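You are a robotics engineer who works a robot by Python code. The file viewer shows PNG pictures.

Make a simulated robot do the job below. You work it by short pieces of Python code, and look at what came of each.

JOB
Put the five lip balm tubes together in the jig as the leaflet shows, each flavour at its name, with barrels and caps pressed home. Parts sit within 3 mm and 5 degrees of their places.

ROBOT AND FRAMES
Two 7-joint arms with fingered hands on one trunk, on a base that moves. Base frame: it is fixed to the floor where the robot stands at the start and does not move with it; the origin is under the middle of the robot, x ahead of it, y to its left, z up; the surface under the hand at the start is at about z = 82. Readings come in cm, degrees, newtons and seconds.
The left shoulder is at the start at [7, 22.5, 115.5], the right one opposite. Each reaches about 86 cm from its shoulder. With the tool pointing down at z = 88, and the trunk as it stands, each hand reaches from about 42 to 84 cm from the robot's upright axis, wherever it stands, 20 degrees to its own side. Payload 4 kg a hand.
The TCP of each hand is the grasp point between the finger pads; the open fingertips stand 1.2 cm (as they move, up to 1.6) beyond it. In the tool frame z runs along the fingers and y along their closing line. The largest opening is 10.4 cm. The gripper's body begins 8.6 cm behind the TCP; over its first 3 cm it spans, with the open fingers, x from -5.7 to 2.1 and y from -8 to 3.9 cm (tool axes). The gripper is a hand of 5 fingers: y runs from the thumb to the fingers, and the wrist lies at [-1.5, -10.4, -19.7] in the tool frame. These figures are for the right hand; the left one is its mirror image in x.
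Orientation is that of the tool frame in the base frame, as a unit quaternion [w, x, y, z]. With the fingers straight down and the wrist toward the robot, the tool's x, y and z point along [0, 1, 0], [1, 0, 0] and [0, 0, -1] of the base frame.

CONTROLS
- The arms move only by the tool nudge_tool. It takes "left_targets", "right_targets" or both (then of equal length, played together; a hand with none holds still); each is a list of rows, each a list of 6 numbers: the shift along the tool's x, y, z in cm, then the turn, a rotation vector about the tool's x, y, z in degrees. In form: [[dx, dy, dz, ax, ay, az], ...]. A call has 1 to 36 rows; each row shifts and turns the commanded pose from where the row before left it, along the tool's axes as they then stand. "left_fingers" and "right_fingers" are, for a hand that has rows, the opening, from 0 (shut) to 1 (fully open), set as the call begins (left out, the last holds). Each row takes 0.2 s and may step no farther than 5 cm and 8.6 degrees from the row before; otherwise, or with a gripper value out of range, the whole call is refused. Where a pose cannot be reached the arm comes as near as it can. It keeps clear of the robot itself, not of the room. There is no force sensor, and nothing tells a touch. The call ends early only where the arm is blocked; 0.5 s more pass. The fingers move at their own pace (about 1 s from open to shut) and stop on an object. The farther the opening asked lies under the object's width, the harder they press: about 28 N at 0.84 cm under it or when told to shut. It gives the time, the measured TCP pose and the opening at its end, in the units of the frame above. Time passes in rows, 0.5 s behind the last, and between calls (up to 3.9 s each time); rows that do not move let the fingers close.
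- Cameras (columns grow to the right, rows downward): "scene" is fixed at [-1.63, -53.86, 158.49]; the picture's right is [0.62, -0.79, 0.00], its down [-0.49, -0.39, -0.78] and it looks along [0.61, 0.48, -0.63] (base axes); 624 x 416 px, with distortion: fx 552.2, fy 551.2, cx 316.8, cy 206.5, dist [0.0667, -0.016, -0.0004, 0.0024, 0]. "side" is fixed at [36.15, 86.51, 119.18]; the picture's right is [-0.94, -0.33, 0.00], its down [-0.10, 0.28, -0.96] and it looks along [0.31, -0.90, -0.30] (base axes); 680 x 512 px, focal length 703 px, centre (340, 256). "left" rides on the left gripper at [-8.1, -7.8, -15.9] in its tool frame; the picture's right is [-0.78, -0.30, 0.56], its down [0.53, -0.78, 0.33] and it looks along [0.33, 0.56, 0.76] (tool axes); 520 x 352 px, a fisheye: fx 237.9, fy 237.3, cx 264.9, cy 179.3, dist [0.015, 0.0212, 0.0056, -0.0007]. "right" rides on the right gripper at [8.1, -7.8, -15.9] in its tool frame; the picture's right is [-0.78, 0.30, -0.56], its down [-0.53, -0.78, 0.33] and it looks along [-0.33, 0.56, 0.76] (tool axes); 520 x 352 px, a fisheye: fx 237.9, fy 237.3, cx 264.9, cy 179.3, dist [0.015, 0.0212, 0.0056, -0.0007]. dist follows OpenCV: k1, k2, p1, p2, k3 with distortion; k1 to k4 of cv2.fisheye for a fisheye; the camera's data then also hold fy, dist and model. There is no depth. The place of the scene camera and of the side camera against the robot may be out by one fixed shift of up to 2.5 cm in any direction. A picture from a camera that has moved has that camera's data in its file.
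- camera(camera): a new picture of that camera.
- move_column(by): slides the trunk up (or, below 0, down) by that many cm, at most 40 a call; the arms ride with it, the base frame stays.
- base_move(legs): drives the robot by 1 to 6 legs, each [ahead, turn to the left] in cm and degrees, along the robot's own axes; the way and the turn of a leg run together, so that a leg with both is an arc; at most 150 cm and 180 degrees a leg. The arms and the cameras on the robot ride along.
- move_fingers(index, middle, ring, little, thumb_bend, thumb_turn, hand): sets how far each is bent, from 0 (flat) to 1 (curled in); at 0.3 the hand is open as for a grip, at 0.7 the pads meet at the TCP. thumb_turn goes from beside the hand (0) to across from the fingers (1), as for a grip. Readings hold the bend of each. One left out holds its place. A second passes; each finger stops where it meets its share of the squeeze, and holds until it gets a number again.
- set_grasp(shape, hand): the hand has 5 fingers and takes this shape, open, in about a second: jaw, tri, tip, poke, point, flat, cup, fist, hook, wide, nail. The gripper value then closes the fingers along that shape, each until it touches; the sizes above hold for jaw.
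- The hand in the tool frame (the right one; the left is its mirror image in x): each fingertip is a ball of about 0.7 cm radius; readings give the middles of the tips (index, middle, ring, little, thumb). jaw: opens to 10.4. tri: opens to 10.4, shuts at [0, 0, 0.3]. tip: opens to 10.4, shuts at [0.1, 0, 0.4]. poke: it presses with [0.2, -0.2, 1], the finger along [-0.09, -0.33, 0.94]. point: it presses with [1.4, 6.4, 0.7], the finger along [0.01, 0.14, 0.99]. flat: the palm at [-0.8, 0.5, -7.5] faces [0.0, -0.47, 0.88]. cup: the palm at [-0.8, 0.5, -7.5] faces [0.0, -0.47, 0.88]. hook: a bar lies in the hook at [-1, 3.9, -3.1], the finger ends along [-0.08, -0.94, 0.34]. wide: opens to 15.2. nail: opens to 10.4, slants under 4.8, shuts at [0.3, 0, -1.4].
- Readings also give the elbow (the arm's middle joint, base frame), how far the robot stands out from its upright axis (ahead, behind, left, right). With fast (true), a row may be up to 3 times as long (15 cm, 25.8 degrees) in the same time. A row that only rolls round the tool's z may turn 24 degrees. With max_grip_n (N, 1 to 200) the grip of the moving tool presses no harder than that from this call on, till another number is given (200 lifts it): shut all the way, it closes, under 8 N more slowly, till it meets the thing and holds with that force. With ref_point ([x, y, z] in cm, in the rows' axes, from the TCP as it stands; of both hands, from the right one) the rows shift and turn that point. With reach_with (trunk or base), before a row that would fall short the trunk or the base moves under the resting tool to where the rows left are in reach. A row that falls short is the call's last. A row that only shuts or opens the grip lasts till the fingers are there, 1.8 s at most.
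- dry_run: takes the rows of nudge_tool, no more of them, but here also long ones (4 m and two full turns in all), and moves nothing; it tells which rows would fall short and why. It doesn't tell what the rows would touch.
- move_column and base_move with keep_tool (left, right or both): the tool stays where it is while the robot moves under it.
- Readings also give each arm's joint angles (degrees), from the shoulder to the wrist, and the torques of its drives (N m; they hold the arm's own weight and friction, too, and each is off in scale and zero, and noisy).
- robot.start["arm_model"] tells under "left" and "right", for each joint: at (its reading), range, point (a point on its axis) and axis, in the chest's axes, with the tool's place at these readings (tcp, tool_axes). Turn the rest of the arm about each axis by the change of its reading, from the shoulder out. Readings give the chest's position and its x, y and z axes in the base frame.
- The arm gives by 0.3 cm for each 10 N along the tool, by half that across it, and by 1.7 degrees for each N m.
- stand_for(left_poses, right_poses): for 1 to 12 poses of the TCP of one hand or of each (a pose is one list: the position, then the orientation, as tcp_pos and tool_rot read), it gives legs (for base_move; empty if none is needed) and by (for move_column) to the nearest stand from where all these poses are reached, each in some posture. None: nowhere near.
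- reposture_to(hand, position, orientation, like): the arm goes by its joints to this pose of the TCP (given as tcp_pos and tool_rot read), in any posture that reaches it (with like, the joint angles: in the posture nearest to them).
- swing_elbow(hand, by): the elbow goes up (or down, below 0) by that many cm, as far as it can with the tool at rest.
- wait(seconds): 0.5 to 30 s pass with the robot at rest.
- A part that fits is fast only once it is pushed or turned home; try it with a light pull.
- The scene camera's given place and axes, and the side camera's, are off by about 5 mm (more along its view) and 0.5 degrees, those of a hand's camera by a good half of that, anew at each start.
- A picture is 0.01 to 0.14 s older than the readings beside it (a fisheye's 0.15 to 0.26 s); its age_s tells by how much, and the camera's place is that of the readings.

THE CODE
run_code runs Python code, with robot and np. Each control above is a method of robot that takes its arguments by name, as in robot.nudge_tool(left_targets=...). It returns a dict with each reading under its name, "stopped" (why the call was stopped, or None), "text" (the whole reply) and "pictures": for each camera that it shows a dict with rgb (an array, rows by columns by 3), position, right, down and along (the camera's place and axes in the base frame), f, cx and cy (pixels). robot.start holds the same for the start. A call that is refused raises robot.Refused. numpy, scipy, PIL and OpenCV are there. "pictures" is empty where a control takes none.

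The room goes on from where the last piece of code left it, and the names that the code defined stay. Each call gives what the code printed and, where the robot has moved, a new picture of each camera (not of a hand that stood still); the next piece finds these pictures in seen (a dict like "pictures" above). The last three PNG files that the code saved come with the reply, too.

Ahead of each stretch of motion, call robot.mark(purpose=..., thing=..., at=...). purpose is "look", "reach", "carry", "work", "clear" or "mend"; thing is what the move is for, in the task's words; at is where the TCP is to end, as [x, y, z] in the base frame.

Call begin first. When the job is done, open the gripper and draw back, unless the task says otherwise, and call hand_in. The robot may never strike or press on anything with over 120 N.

Request:
begin()

```text
The code runs in /workdir/runs/start0.
time: 0.0
left_tcp_pos: [48.36, 37.37, 113.02]
left_tool_rot: [0.0, 0.707, 0.707, 0.0]
left_grip_width: 10.37
left_shape: jaw
left_bend: [0.3, 0.3, 0.3, 0.3, 0.3, 0.97]
left_fingertips: [[-0.65, 5.79, 0.31], [0.99, 5.95, 0.44], [2.77, 6.01, 0.01], [4.28, 5.7, -1.89], [-0.06, -5.91, 0.17]]
left_joint angles: [58.8, 58.6, -11.6, 112.4, 66.6, -112.0, 27.1]
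left_joint torques: [10.08, 5.38, 3.66, -0.02, -0.26, 0.72, 0.1]
left_elbow: [23.05, 50.61, 107.89]
right_tcp_pos: [56.15, -1.54, 114.56]
right_tool_rot: [0.0, 0.707, 0.707, 0.0]
right_grip_width: 10.36
right_shape: jaw
right_bend: [0.3, 0.3, 0.3, 0.3, 0.3, 0.97]
right_fingertips: [[0.63, 5.88, 0.25], [-1.13, 5.93, 0.39], [-2.82, 5.91, -0.01], [-4.29, 5.68, -1.86], [-0.05, -5.96, 0.28]]
right_joint angles: [101.6, 17.9, -71.2, 92.3, -114.1, 100.5, -111.9]
right_joint torques: [25.66, -0.52, 5.63, 2.32, -0.47, -0.14, 0.16]
right_elbow: [38.1, -30.92, 122.71]
trunk travel left (down, up): [-65.0, 29.0]
robot x, y, heading: [-0.19, 0.09, 0.1]
stands out: [63.8, 27.0, 58.4, 37.9]
chest position: [0.07, -0.02, 115.52]
chest axes: [[1.0, 0.0, -0.0002], [0.0, 1.0, -0.0002], [0.0002, 0.0002, 1.0]]
at 0 s; pictures: scene, right, left, side
```

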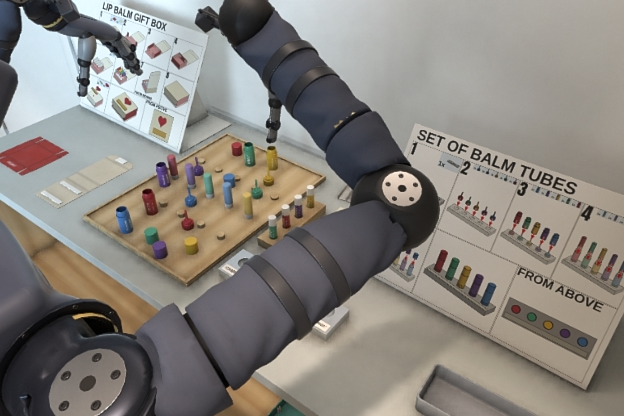

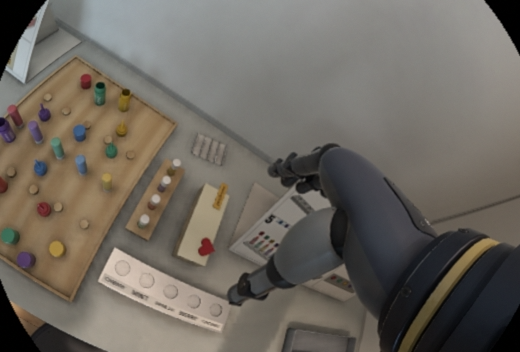

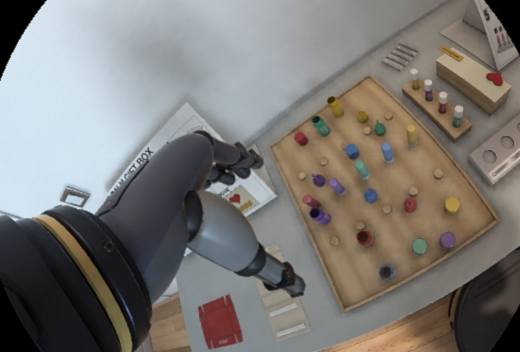

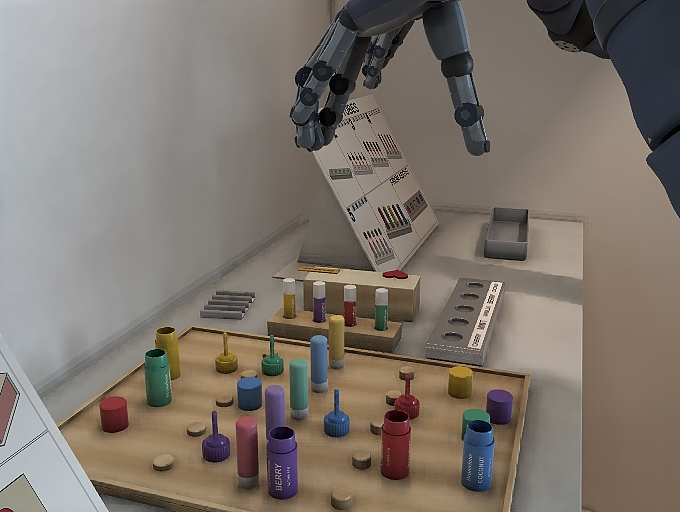

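```python
import cv2, json
from PIL import Image
print(robot.start.keys())
P=robot.start['pictures']
for k,p in P.items():
    print(k,{a:(b if a!='rgb' else b.shape) for a,b in p.items()})
print(robot.start['arm_model'])
def crop(p,box,s,name):
    im=Image.fromarray(p['rgb'] if isinstance(p,dict) else p).crop(box)
    im=im.resize((int(im.width*s),int(im.height*s)),Image.BICUBIC); im.save(name)
crop(P['scene'],(370,110,624,400),4,'a.png')
crop(P['side'],(70,260,560,512),3,'b.png')
crop(P['scene'],(70,120,360,340),5,'c.png')
```

```text
dict_keys(['stopped', 'text', 'time', 'left_tcp_pos', 'left_tool_rot', 'left_grip_width', 'left_shape', 'left_bend', 'left_fingertips', 'left_joint angles', 'left_joint torques', 'left_elbow', 'right_tcp_pos', 'right_tool_rot', 'right_grip_width', 'right_shape', 'right_bend', 'right_fingertips', 'right_joint angles', 'right_joint torques', 'right_elbow', 'trunk travel left (down, up)', 'robot x, y, heading', 'stands out', 'chest position', 'chest axes', 'pictures', 'arm_model'])
scene {'position': array([ -1.63, -53.86, 158.49]), 'right': array([ 0.6159, -0.7878,  0.    ]), 'down': array([-0.4927, -0.3852, -0.7803]), 'along': array([ 0.6148,  0.4806, -0.6254]), 'f': 552.2, 'cx': 316.8, 'cy': 206.5, 'fy': 551.2, 'dist': array([ 0.0667, -0.016 , -0.0004,  0.0024,  0.    ]), 'model': 'radial', 'age_s': 0.129, 'rgb': (416, 624, 3)}
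right {'position': array([ 48.38,   6.53, 130.55]), 'right': array([ 0.296 , -0.7758,  0.5572]), 'down': array([-0.7762, -0.5354, -0.333 ]), 'along': array([ 0.5566, -0.3339, -0.7607]), 'f': 237.9, 'cx': 264.9, 'cy': 179.3, 'fy': 237.3, 'dist': array([ 0.015 ,  0.0212,  0.0056, -0.0007]), 'model': 'fisheye', 'age_s': 0.197, 'rgb': (352, 520, 3)}
left {'position': array([ 40.54,  29.48, 129.01]), 'right': array([-0.2953, -0.7761, -0.5572]), 'down': array([-0.7778,  0.5339, -0.3314]), 'along': array([ 0.5547,  0.3355, -0.7614]), 'f': 237.9, 'cx': 264.9, 'cy': 179.3, 'fy': 237.3, 'dist': array([ 0.015 ,  0.0212,  0.0056, -0.0007]), 'model': 'fisheye', 'age_s': 0.254, 'rgb': (352, 520, 3)}
side {'position': array([ 36.15,  86.51, 119.18]), 'right': array([-0.9444, -0.3288,  0.    ]), 'down': array([-0.0971,  0.2789, -0.9554]), 'along': array([ 0.3142, -0.9023, -0.2953]), 'f': 703.4, 'cx': 340.0, 'cy': 256.0, 'age_s': 0.11, 'rgb': (512, 680, 3)}
{'left': {'at': [58.78, 58.62, -11.56, 112.37, 66.55, -111.95, 27.07], 'range': [[-66.0, 170.0], [-23.0, 147.0], [-147.0, 147.0], [2.0, 144.0], [-164.0, 164.0], [-115.0, 115.0], [-172.0, 172.0]], 'point': [[6.98, 15.48, 0.01], [6.98, 22.48, 0.01], [11.39, 30.93, -2.66], [22.98, 50.45, -7.39], [28.62, 47.77, 0.57], [37.8, 38.88, 17.34], [41.1, 38.88, 12.95]], 'axis': [[0.0, -1.0, -0.0002], [0.5181, -0.0001, 0.8553], [-0.4454, -0.8538, 0.2697], [0.6115, -0.5101, -0.6048], [-0.4352, 0.4216, -0.7955], [-0.3629, -0.8908, -0.2735], [-0.6015, -0.0003, 0.7989]], 'slides': [False, False, False, False, False, False, False], 'tcp': [48.23, 37.38, -2.38], 'tool_axes': [[-0.0007, 1.0, -0.0002], [1.0, 0.0007, -0.0004], [-0.0004, -0.0002, -1.0]]}, 'right': {'at': [101.62, 17.9, -71.22, 92.31, -114.06, 100.51, -111.86], 'range': [[-66.0, 170.0], [-23.0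, 147.0], [-147.0, 147.0], [2.0, 144.0], [-164.0, 164.0], [-115.0, 115.0], [-172.0, 172.0]], 'point': [[6.98, -15.52, 0.01], [6.98, -22.52, 0.0], [16.21, -25.56, 1.9], [38.18, -30.86, 7.08], [41.87, -22.35, 11.13], [45.71, -3.12, 18.85], [49.02, -3.11, 14.46]], 'axis': [[0.0, -1.0, -0.0002], [0.2016, 0.0001, -0.9795], [0.932, -0.3074, 0.1918], [-0.2878, -0.3065, 0.9073], [0.1825, 0.9125, 0.3661], [-0.7412, 0.3723, -0.5586], [0.6019, 0.0001, -0.7986]], 'slides': [False, False, False, False, False, False, False], 'tcp': [56.16, -1.61, -0.88], 'tool_axes': [[0.0, 1.0, 0.0001], [1.0, 0.0, 0.0001], [0.0001, 0.0001, -1.0]]}}
at 0 s; pictures: a.png, b.png, c.png
```

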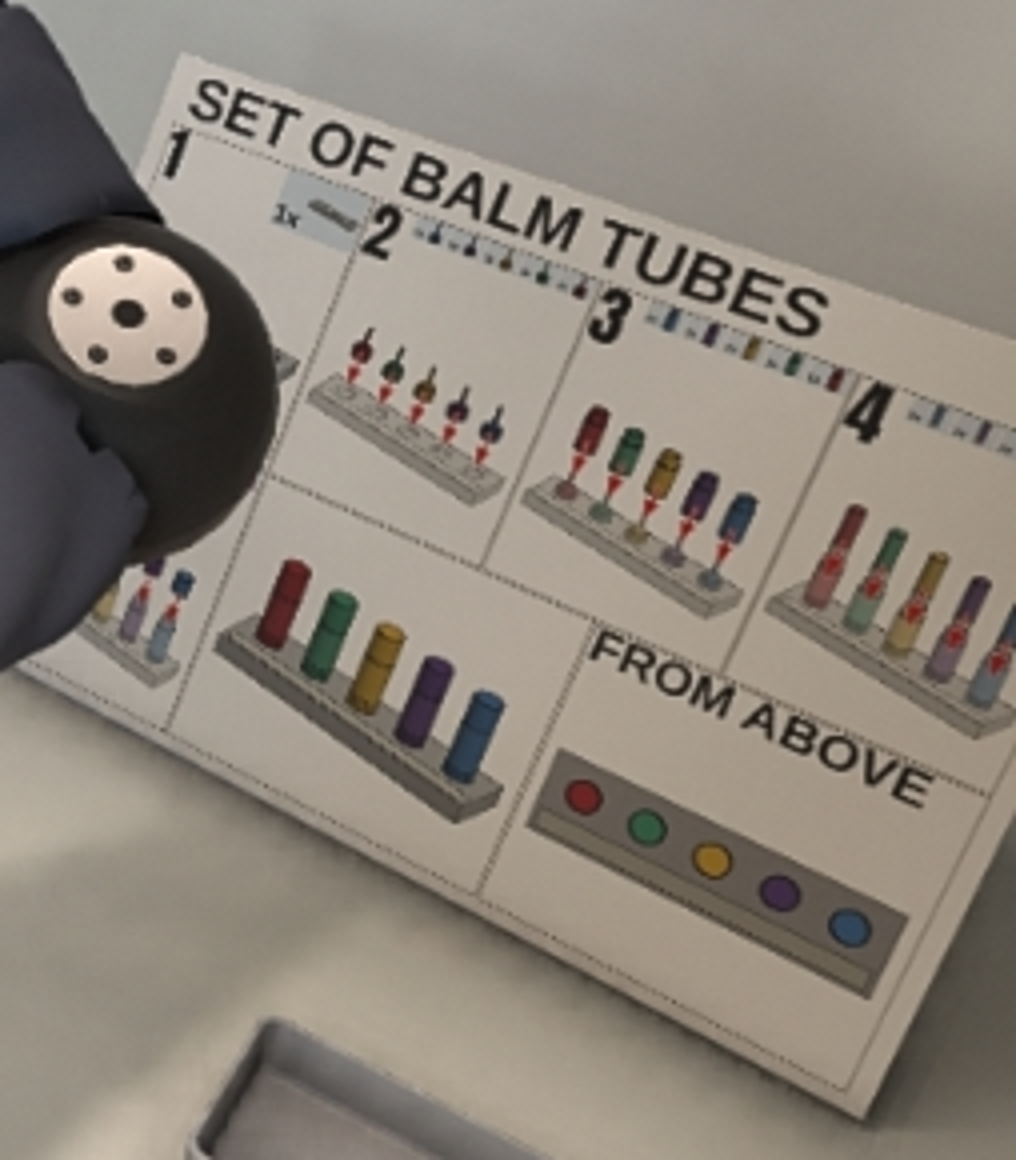

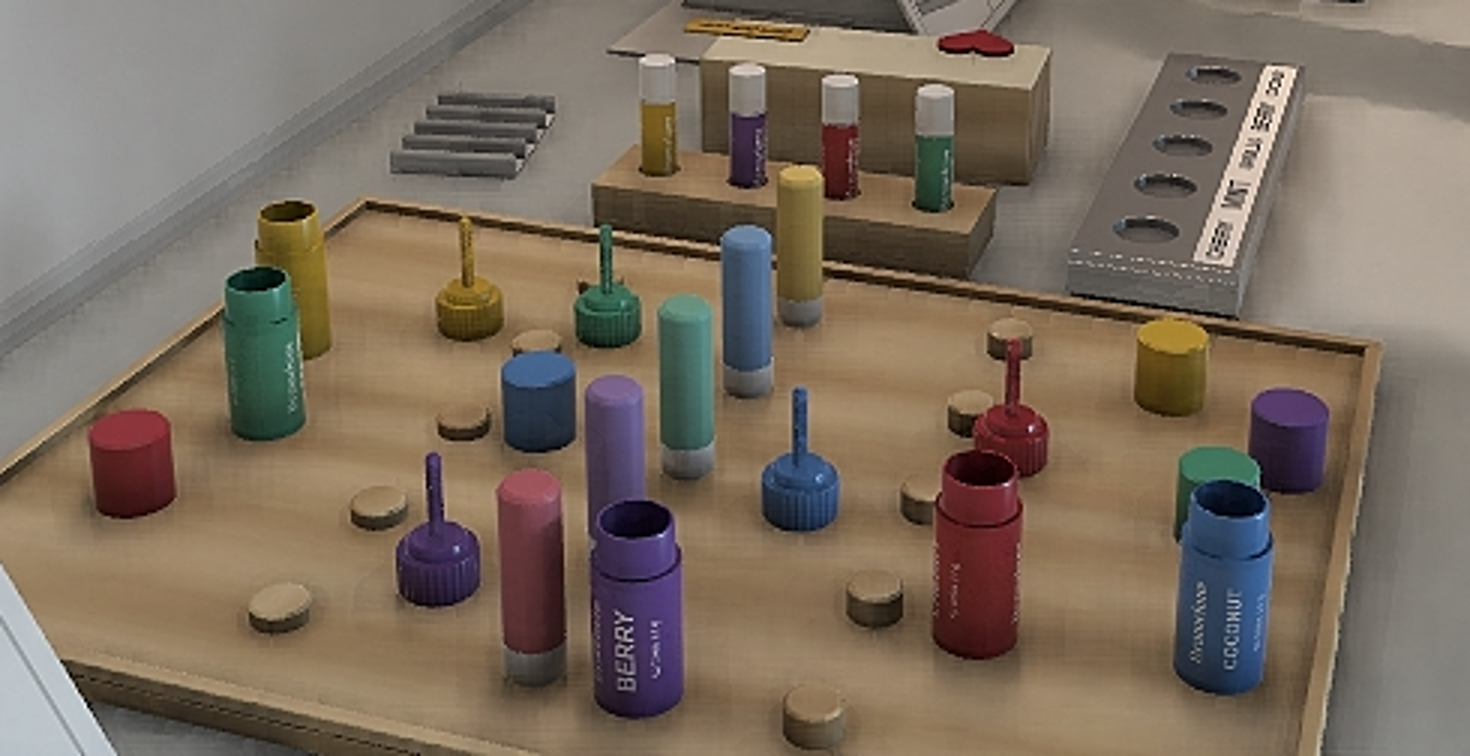

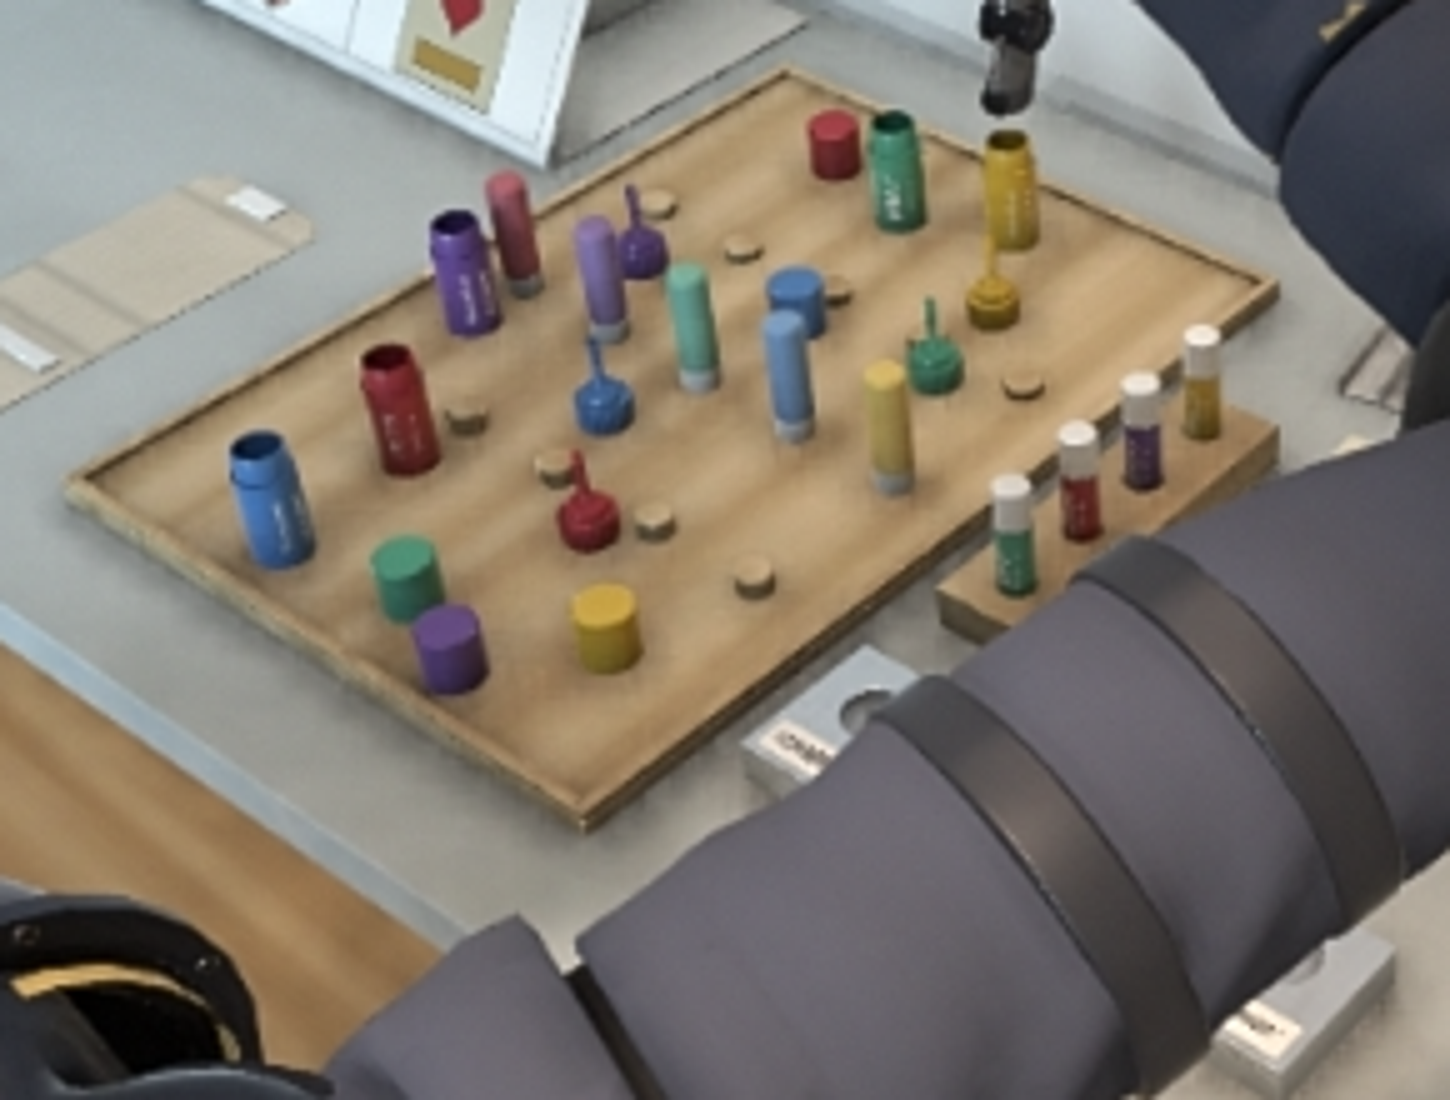

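```python
from scipy.spatial.transform import Rotation as Rot
import time
def avg(cam,n=6):
    ims=[];
    for i in range(n):
        r=robot.camera(camera=cam); p=r['pictures'][cam]; ims.append(p['rgb'].astype(float))
    q=dict(p); q['rgb']=np.clip(np.mean(ims,0)+.5,0,255).astype(np.uint8); q['std']=np.std(ims,0).mean(); q['f32']=np.mean(ims,0)
    return q
t=time.time()
A0={c:avg(c,8) for c in ['scene','side','left','right']}
print(time.time()-t,[A0[c]['std'] for c in A0])
print(robot.camera(camera='side')['text'])
crop(A0['right'],(80,120,280,345),6,'a.png')
crop(A0['side'],(410,265,520,375),10,'b.png')
crop(A0['side'],(290,85,450,285),6,'c.png')
```

```text
18.654682159423828 [np.float64(0.7297434997796277), np.float64(0.6892751996318401), np.float64(6.811362634482107), np.float64(5.589132369313075)]
taken
at 0 s; pictures: a.png, b.png, c.png
```

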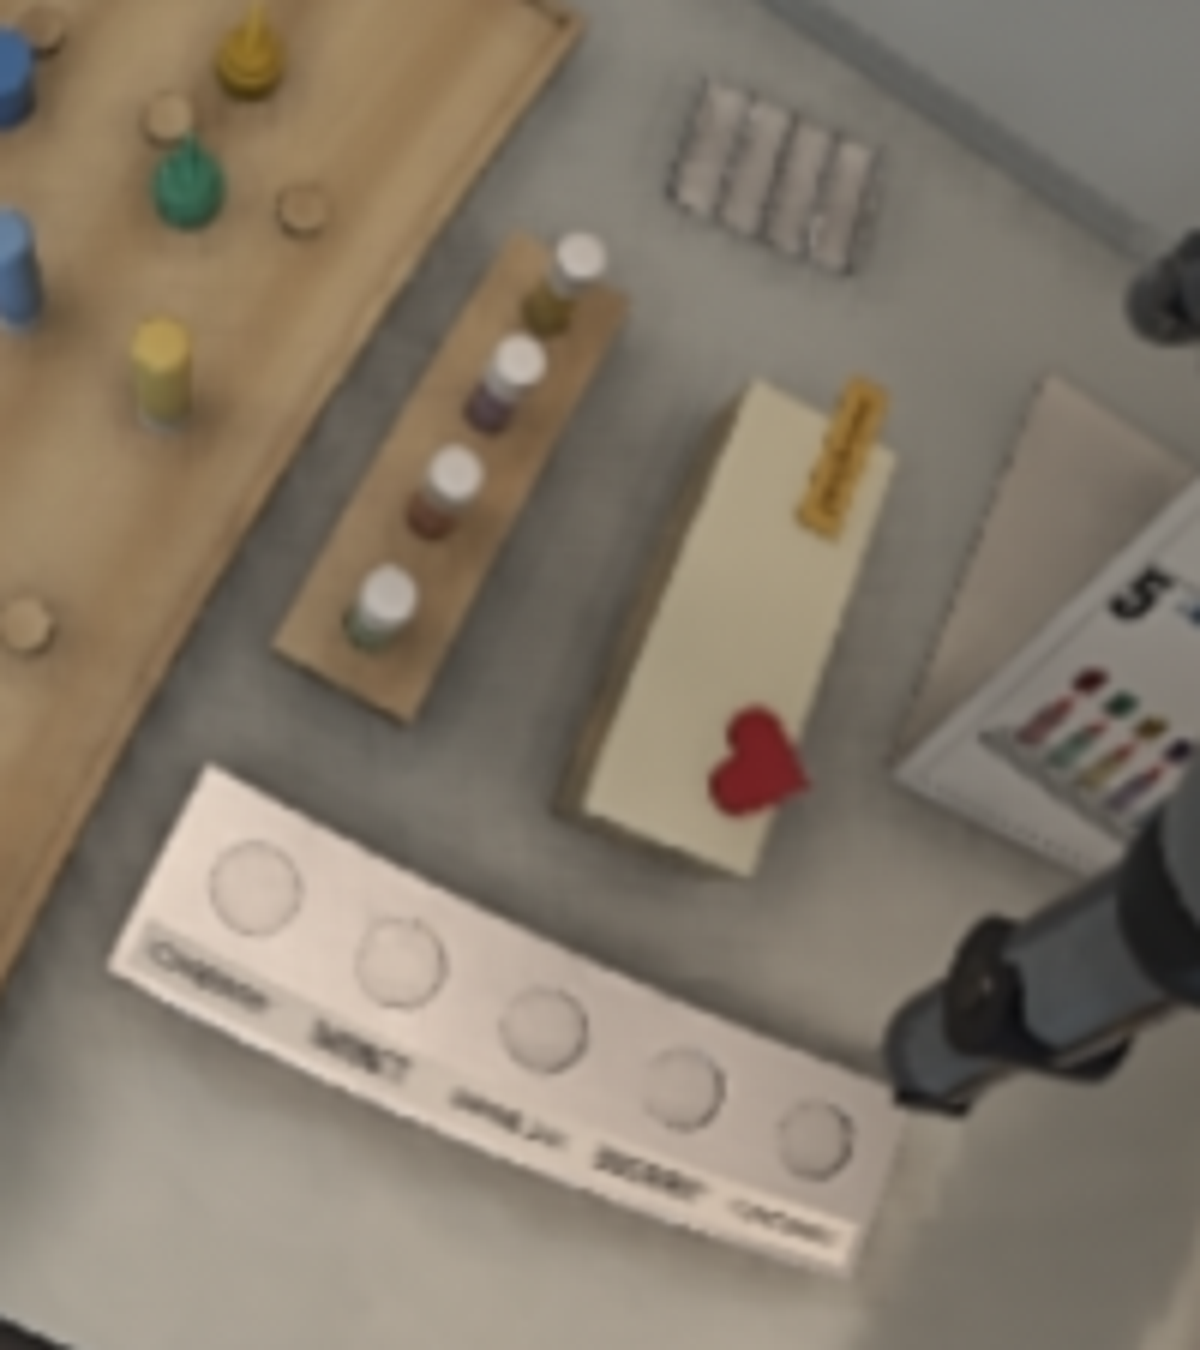

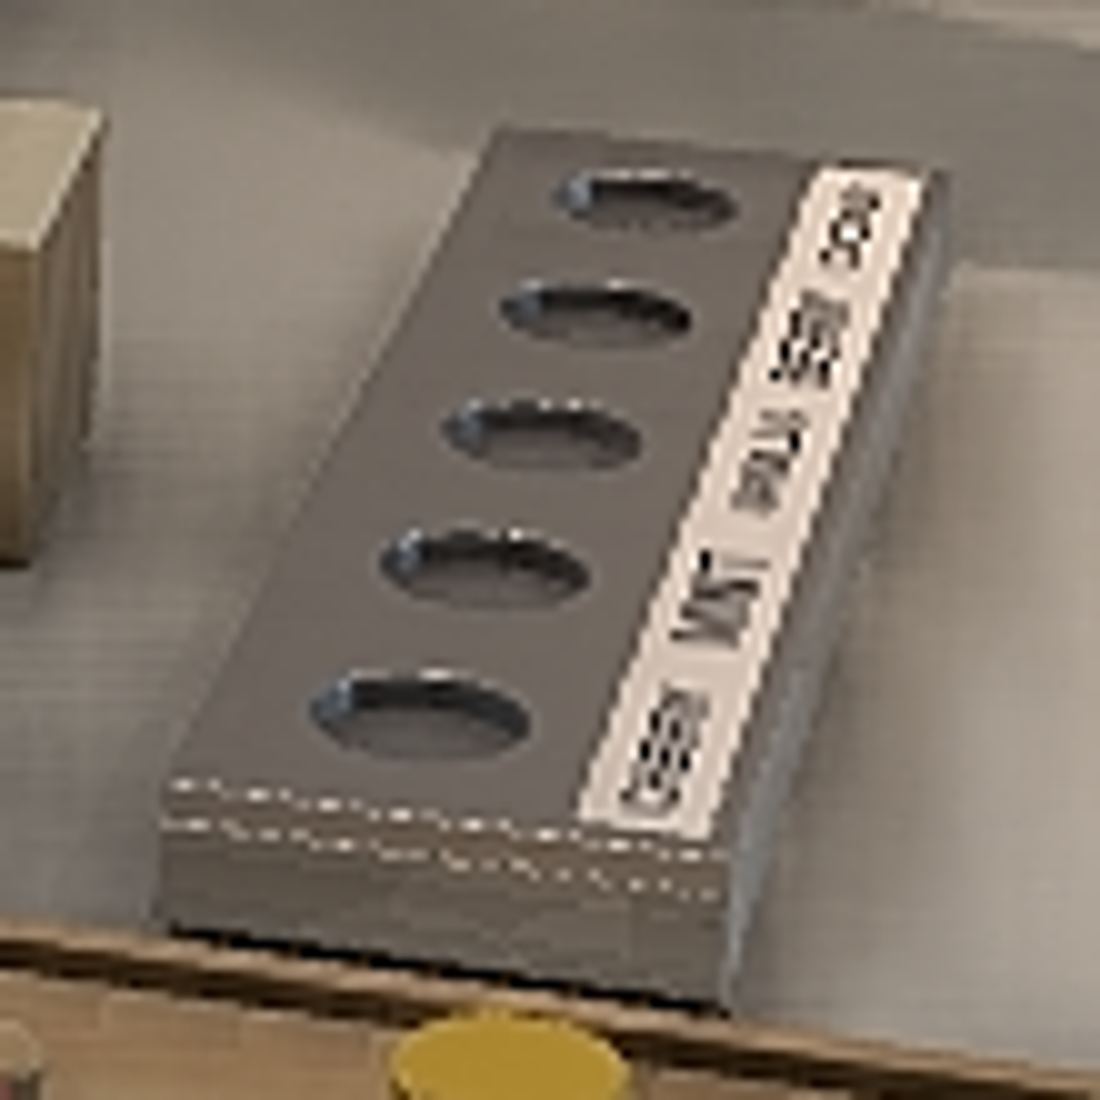

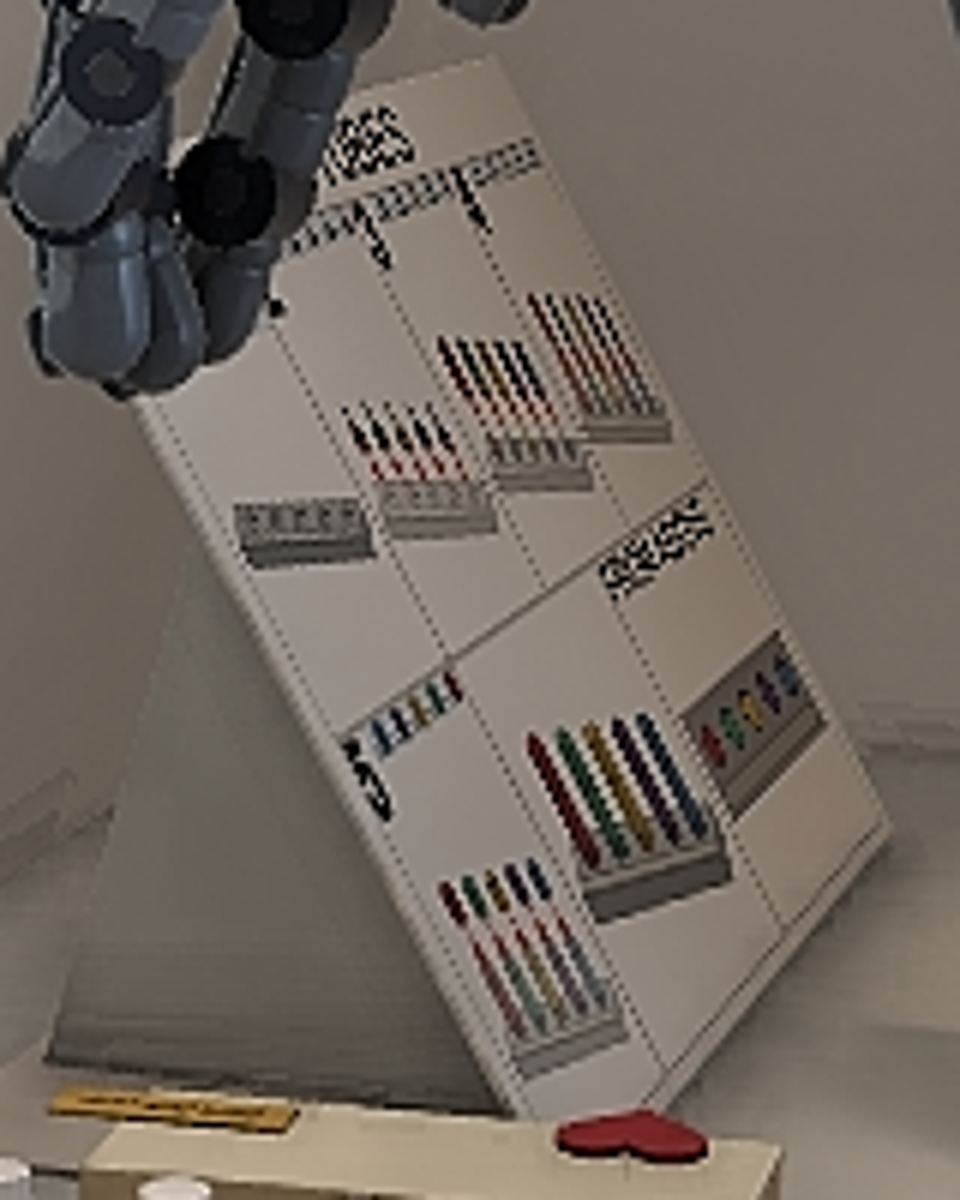

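```python
from scipy.optimize import least_squares
from PIL import ImageDraw
def camR(p): 
    M=np.array([p['right'],p['down'],p['along']],float); u,s,vt=np.linalg.svd(M); return u@vt
def proj(p,X):
    X=np.atleast_2d(np.array(X,float)); R=p.get('R',None)
    if R is None: R=camR(p)
    c=(X-p['position'])@R.T
    fx=p['f'];fy=p.get('fy',fx); m=p.get('model',None)
    if m=='fisheye':
        r=np.hypot(c[:,0],c[:,1]); th=np.arctan2(r,c[:,2]); k=p['dist']
        td=th*(1+k[0]*th**2+k[1]*th**4+k[2]*th**6+k[3]*th**8); s=td/np.maximum(r,1e-9)
        x=c[:,0]*s;y=c[:,1]*s
    else:
        x=c[:,0]/c[:,2];y=c[:,1]/c[:,2]
        if m=='radial':
            k1,k2,p1,p2,k3=p['dist']; r2=x*x+y*y; d=1+k1*r2+k2*r2**2+k3*r2**3
            x,y=x*d+2*p1*x*y+p2*(r2+2*x*x), y*d+p1*(r2+2*y*y)+2*p2*x*y
    return np.stack([fx*x+p['cx'],fy*y+p['cy']],1)
def ray(p,uv):
    uv=np.atleast_2d(np.array(uv,float)); R=p.get('R',None)
    if R is None: R=camR(p)
    fx=p['f'];fy=p.get('fy',fx); m=p.get('model',None)
    x=(uv[:,0]-p['cx'])/fx;y=(uv[:,1]-p['cy'])/fy
    if m=='fisheye':
        td=np.hypot(x,y); th=td.copy(); k=p['dist']
        for i in range(20): th=td/(1+k[0]*th**2+k[1]*th**4+k[2]*th**6+k[3]*th**8)
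        s=np.sin(th)/np.maximum(td,1e-9); d=np.stack([x*s,y*s,np.cos(th)],1)
    else:
        if m=='radial':
            k1,k2,p1,p2,k3=p['dist']; x0,y0=x.copy(),y.copy()
            for i in range(20):
                r2=x*x+y*y; dd=1+k1*r2+k2*r2**2+k3*r2**3
                x,y=(x0-2*p1*x*y-p2*(r2+2*x*x))/dd,(y0-p1*(r2+2*y*y)-2*p2*x*y)/dd
        d=np.stack([x,y,np.ones_like(x)],1); d/=np.linalg.norm(d,axis=1)[:,None]
    return d@R
def onz(p,uv,z):
    d=ray(p,uv); t=(z-p['position'][2])/d[:,2]; return p['position']+d*t[:,None]
def tri(obs):
    A=np.zeros((3,3));b=np.zeros(3)
    for p,uv in obs:
        d=ray(p,uv)[0]; M=np.eye(3)-np.outer(d,d); A+=M; b+=M@p['position']
    X=np.linalg.solve(A,b); return X,[np.round(proj(p,X)[0]-uv,1) for p,uv in obs]
def zoom(p,box,s,name,pts=None,lines=None,grid=10,gain=1.0):
    # pixel-centre convention: index coords
    rgb=p['rgb'] if isinstance(p,dict) else p
    if gain!=1: rgb=np.clip(255*(rgb/255.)**(1/gain),0,255).astype(np.uint8)
    box=[int(round(b)) for b in box]
    im=Image.fromarray(rgb).crop(box); im=im.resize((int(im.width*s),int(im.height*s)),Image.BICUBIC)
    d=ImageDraw.Draw(im); T=lambda u,v:((u-box[0]+.5)*s,(v-box[1]+.5)*s)
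    if grid:
        for u in range(-(-box[0]//grid)*grid,box[2],grid):
            x,_=T(u,0); d.line([(x,0),(x,8)],fill=(255,255,0)); d.text((x+2,8),str(u),fill=(255,255,0))
        for v in range(-(-box[1]//grid)*grid,box[3],grid):
            _,y=T(0,v); d.line([(0,y),(8,y)],fill=(255,255,0)); d.text((10,y-5),str(v),fill=(255,255,0))
    if pts is not None:
        for u,v in pts:
            x,y=T(u,v); d.line([(x-4,y),(x+4,y)],fill=(0,255,255)); d.line([(x,y-4),(x,y+4)],fill=(0,255,255))
    if lines is not None:
        for L in lines:
            col=(0,255,255)
            if isinstance(L,tuple): L,col=L
            d.line([T(u,v) for u,v in L],fill=col,width=1)
    if name: im.save(name)
    return im
zoom(A0['left'],(265,60,515,320),5,'a.png')
zoom(A0['right'],(0,45,190,310),5,'b.png')
```

```text
at 0 s; pictures: a.png, b.png
```

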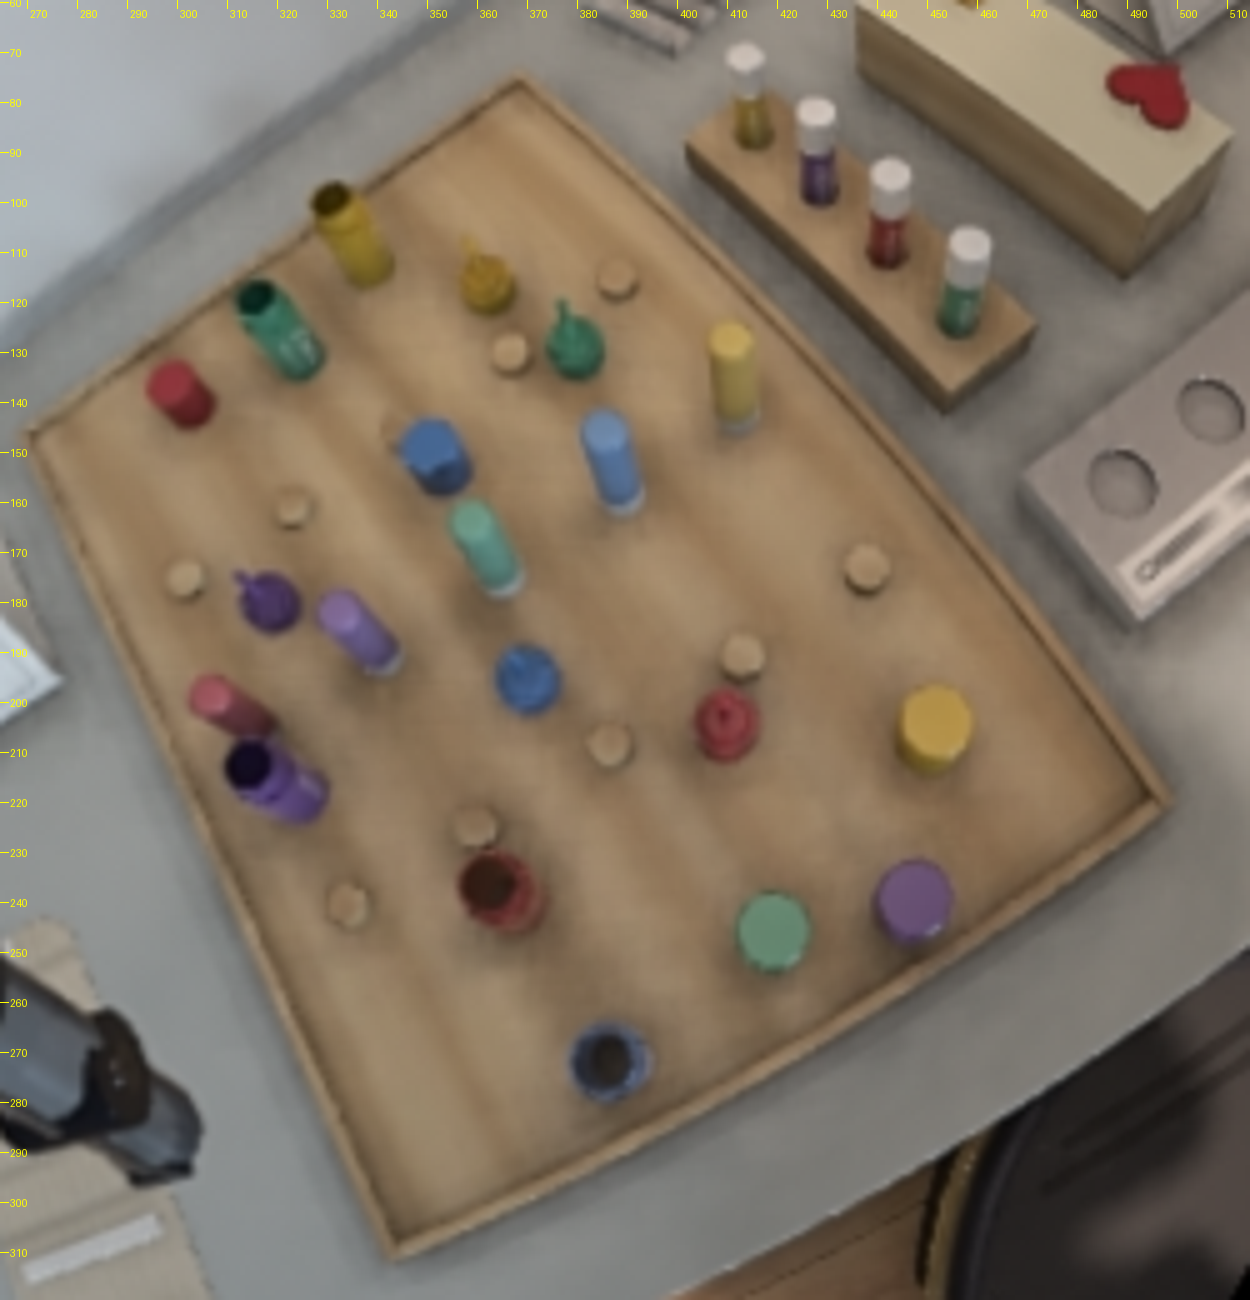

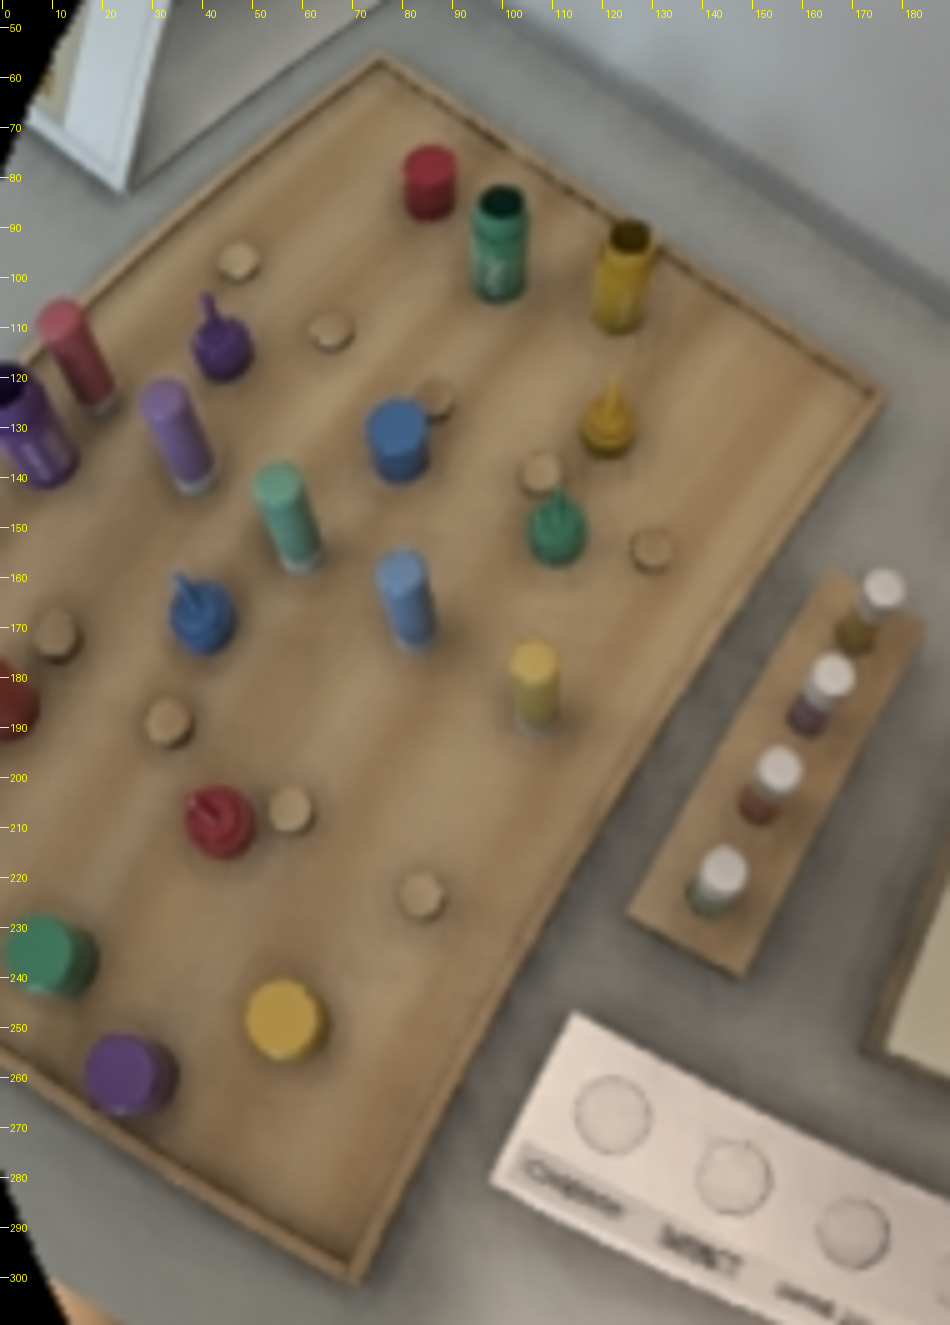

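```python
Z={'left':((265,60),5),'right':((0,45),5),'side':((70,260),3),'scene':((70,120),5)}
raw={'left':dict(capR=(172,385),barG=(256,297),barY=(331,199),basY=(466,238),basG=(562,303),capB=(431,449),balY=(733,342),balB=(604,430),balG=(470,522),balP=(340,611),balR=(211,696),basP=(239,577),barP=(248,768),barR=(488,884),barB=(605,1061),basB=(518,662),basR=(724,712),capY=(937,720),capP=(916,898),capG=(773,931),p1=(185,578),p2=(293,508),p4=(510,353),p5=(617,277),q1=(348,905),q2=(476,825),q3=(609,744),q4=(742,655),q5=(867,566),h1=(1123,484),h2=(1211,410),w1=(745,57),w2=(816,112),w3=(891,174),w4=(970,243),t1=(520,72),t2=(1172,801),t3=(395,1260),t4=(22,433)),
'right':dict(capR=(430,165),barG=(502,202),barY=(630,236),basY=(616,380),basG=(562,490),capB=(397,425),balY=(534,662),balB=(401,571),balG=(278,484),balP=(163,400),balR=(60,318),basP=(207,295),basB=(178,578),basR=(195,800),capY=(281,1018),capP=(123,1073),capG=(38,953),p1=(238,260),p2=(330,330),p4=(541,472),p5=(652,549),q2=(55,633),q3=(168,720),q4=(291,809),q5=(421,895),h1=(612,1115),h2=(734,1177),h3=(853,1233),w1=(884,588),w2=(833,675),w3=(779,768),w4=(724,871),t1=(888,394),t2=(358,1286),t4=(380,53)),
'side':dict(capR=(131,425),barG=(256,280),barY=(288,211),basY=(466,217),basG=(606,227),capB=(538,366),balY=(800,174),balB=(746,236),balG=(685,306),balP=(613,388),balR=(529,483),basP=(433,455),barP=(635,519),barR=(981,467),barB=(1229,499),basB=(800,389),basR=(1014,341),capY=(1173,334),capP=(1290,407),capG=(1219,466),p1=(280,600),p2=(378,500),p3=(463,415),p4=(536,342),q1=(813,703),q2=(874,585),q4=(970,402),q5=(1009,329),h1=(1146,229),h2=(1165,184),h3=(1182,145),h4=(1199,108),h5=(1214,75),w1=(657,60),w2=(747,70),w3=(840,80),w4=(935,91),t1=(362,197),t2=(1382,341)),
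'scene':dict(capR=(833,125),barG=(893,123),barY=(1009,141),basG=(930,299),capB=(795,283),balY=(885,374),balB=(784,323),balG=(687,275),balP=(594,227),balR=(506,183),basP=(631,186),barP=(455,222),barR=(387,358),barB=(257,447),basB=(592,338),basR=(577,452),capY=(605,604),capP=(447,625),capG=(404,555),p1=(657,201),p2=(742,246),p5=(1023,383),q2=(465,413),q3=(552,463),q4=(655,518),q5=(754,572),w1=(1202,335),w2=(1141,384),w3=(1078,433),w4=(1011,487),t1=(1280,282),t2=(585,822),t3=(63,481),t4=(785,63))}
OB={c:{k:np.array([v[0]/Z[c][1]+Z[c][0][0]-.5,v[1]/Z[c][1]+Z[c][0][1]-.5]) for k,v in raw[c].items()} for c in raw}
OB['right']['h4']=np.array([680/6+80-.5,1089/6+120-.5]);OB['right']['h5']=np.array([815/6+80-.5,1140/6+120-.5])
names=sorted({k for c in OB for k in OB[c] if sum(k in OB[d] for d in OB)>=2})
X0={k:tri([(A0[c],OB[c][k]) for c in OB if k in OB[c]])[0] for k in names}
cams=['left','right','side','scene']
def adj(p,d):
    q=dict(p); q['position']=p['position']+d[:3]; q['R']=camR(p)@Rot.from_rotvec(np.radians(d[3:6])).as_matrix().T; return q
def res(x):
    r=[];sh=x[24:27];X=x[27:].reshape(-1,3)
    for i,c in enumerate(cams):
        d=x[6*i:6*i+6].copy()
        hand=i<2
        r+=list(d[:3]/(0.2 if hand else 0.4))+list(d[3:]/(0.25 if hand else 0.4))
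        if not hand: d[:3]+=sh
        q=adj(A0[c],d); idx=[j for j,k in enumerate(names) if k in OB[c]]
        r+=list(((proj(q,X[idx])-np.array([OB[c][names[j]] for j in idx]))/0.35).ravel())
    r+=list(sh/1.3)
    for g in ['cap','bar','bal','bas','p','q','h','t','w']:
        zz=X[[j for j,k in enumerate(names) if k[:-1]==g],2]; r+=list((zz-zz.mean())/0.02)
    return np.array(r)
x0=np.r_[np.zeros(27),np.array([X0[k] for k in names]).ravel()]
s=least_squares(res,x0,loss='soft_l1'); x=s.x
print(np.round(x[:24].reshape(4,6),2),x[24:27],np.std(res(x)))
XB={k:x[27+3*j:30+3*j] for j,k in enumerate(names)}
for k in names: print(k,np.round(XB[k],2))
C0={}
for i,c in enumerate(cams):
    d=x[6*i:6*i+6].copy()
    if i>=2:d[:3]+=x[24:27]
    C0[c]=adj(A0[c],d)
    e=np.array([proj(C0[c],XB[k])[0]-OB[c][k] for k in names if k in OB[c]]); print(c,e.std(0),np.abs(e).max())
```

```text
[[-0.18 -0.22 -0.09  0.08  0.29 -0.15]
 [ 0.24  0.17  0.07 -0.06  0.13  0.05]
 [ 0.14  0.01  0.    0.28  0.45  0.06]
 [-0.25  0.06  0.07  0.07 -0.02  0.45]] [-1.0305335   0.82061041  0.89863182] 0.7530745218174325
balB [60.29 22.28 88.68]
balG [60.18 28.26 88.68]
balP [60.09 34.24 88.68]
balR [60.   40.18 88.69]
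balY [60.35 16.28 88.69]
barB [41.31 33.39 88.17]
barG [75.43 30.44 88.17]
barP [56.79 40.13 88.18]
barR [48.42 34.16 88.18]
barY [77.64 24.98 88.18]
basB [55.6  29.63 87.13]
basG [66.89 20.03 87.13]
basP [64.73 37.34 87.13]
basR [49.89 24.04 87.14]
basY [72.22 21.25 87.15]
capB [65.94 27.85 85.2 ]
capG [42.48 26.49 85.19]
capP [40.84 21.7  85.19]
capR [76.71 36.13 85.2 ]
capY [45.5  17.79 85.2 ]
h1 [48.61  6.06 83.96]
h2 [48.72  1.06 83.96]
h3 [48.8  -3.88 83.96]
h4 [48.83 -8.81 83.97]
h5 [ 48.92 -13.88  83.96]
p1 [68.47 40.4  83.1 ]
p2 [68.53 34.45 83.1 ]
p4 [68.79 22.45 83.09]
p5 [68.82 16.43 83.1 ]
q1 [51.47 40.14 83.47]
q2 [51.62 34.14 83.48]
q3 [51.68 28.19 83.48]
q4 [51.83 22.1  83.48]
q5 [51.93 16.13 83.48]
t1 [82.32 12.32 82.97]
t2 [38.5  11.41 82.98]
t3 [37.96 44.17 82.97]
t4 [81.73 44.93 82.98]
w1 [70.27  7.11 89.15]
w2 [66.09  6.97 89.15]
w3 [61.91  6.84 89.16]
w4 [57.72  6.7  89.15]
left [0.2980767  0.49882601] 2.346949735153572
right [0.17847266 0.18480687] 0.6552110248614724
side [0.13060424 0.22931157] 0.7394541160072663
scene [0.24337877 0.30185703] 1.0110140338065037
at 0 s; pictures: none, as the robot has not moved
```

```python
zoom(C0['side'],(195,405,310,505),12,'a.png',gain=1.3,grid=5)
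zoom(C0['side'],(375,360,520,500),9,'b.png',gain=1.3,grid=5)
zoom(C0['side'],(310,375,370,445),18,'c.png',gain=1.3,grid=5)
```

```text
at 0 s; pictures: a.png, b.png, c.png
```

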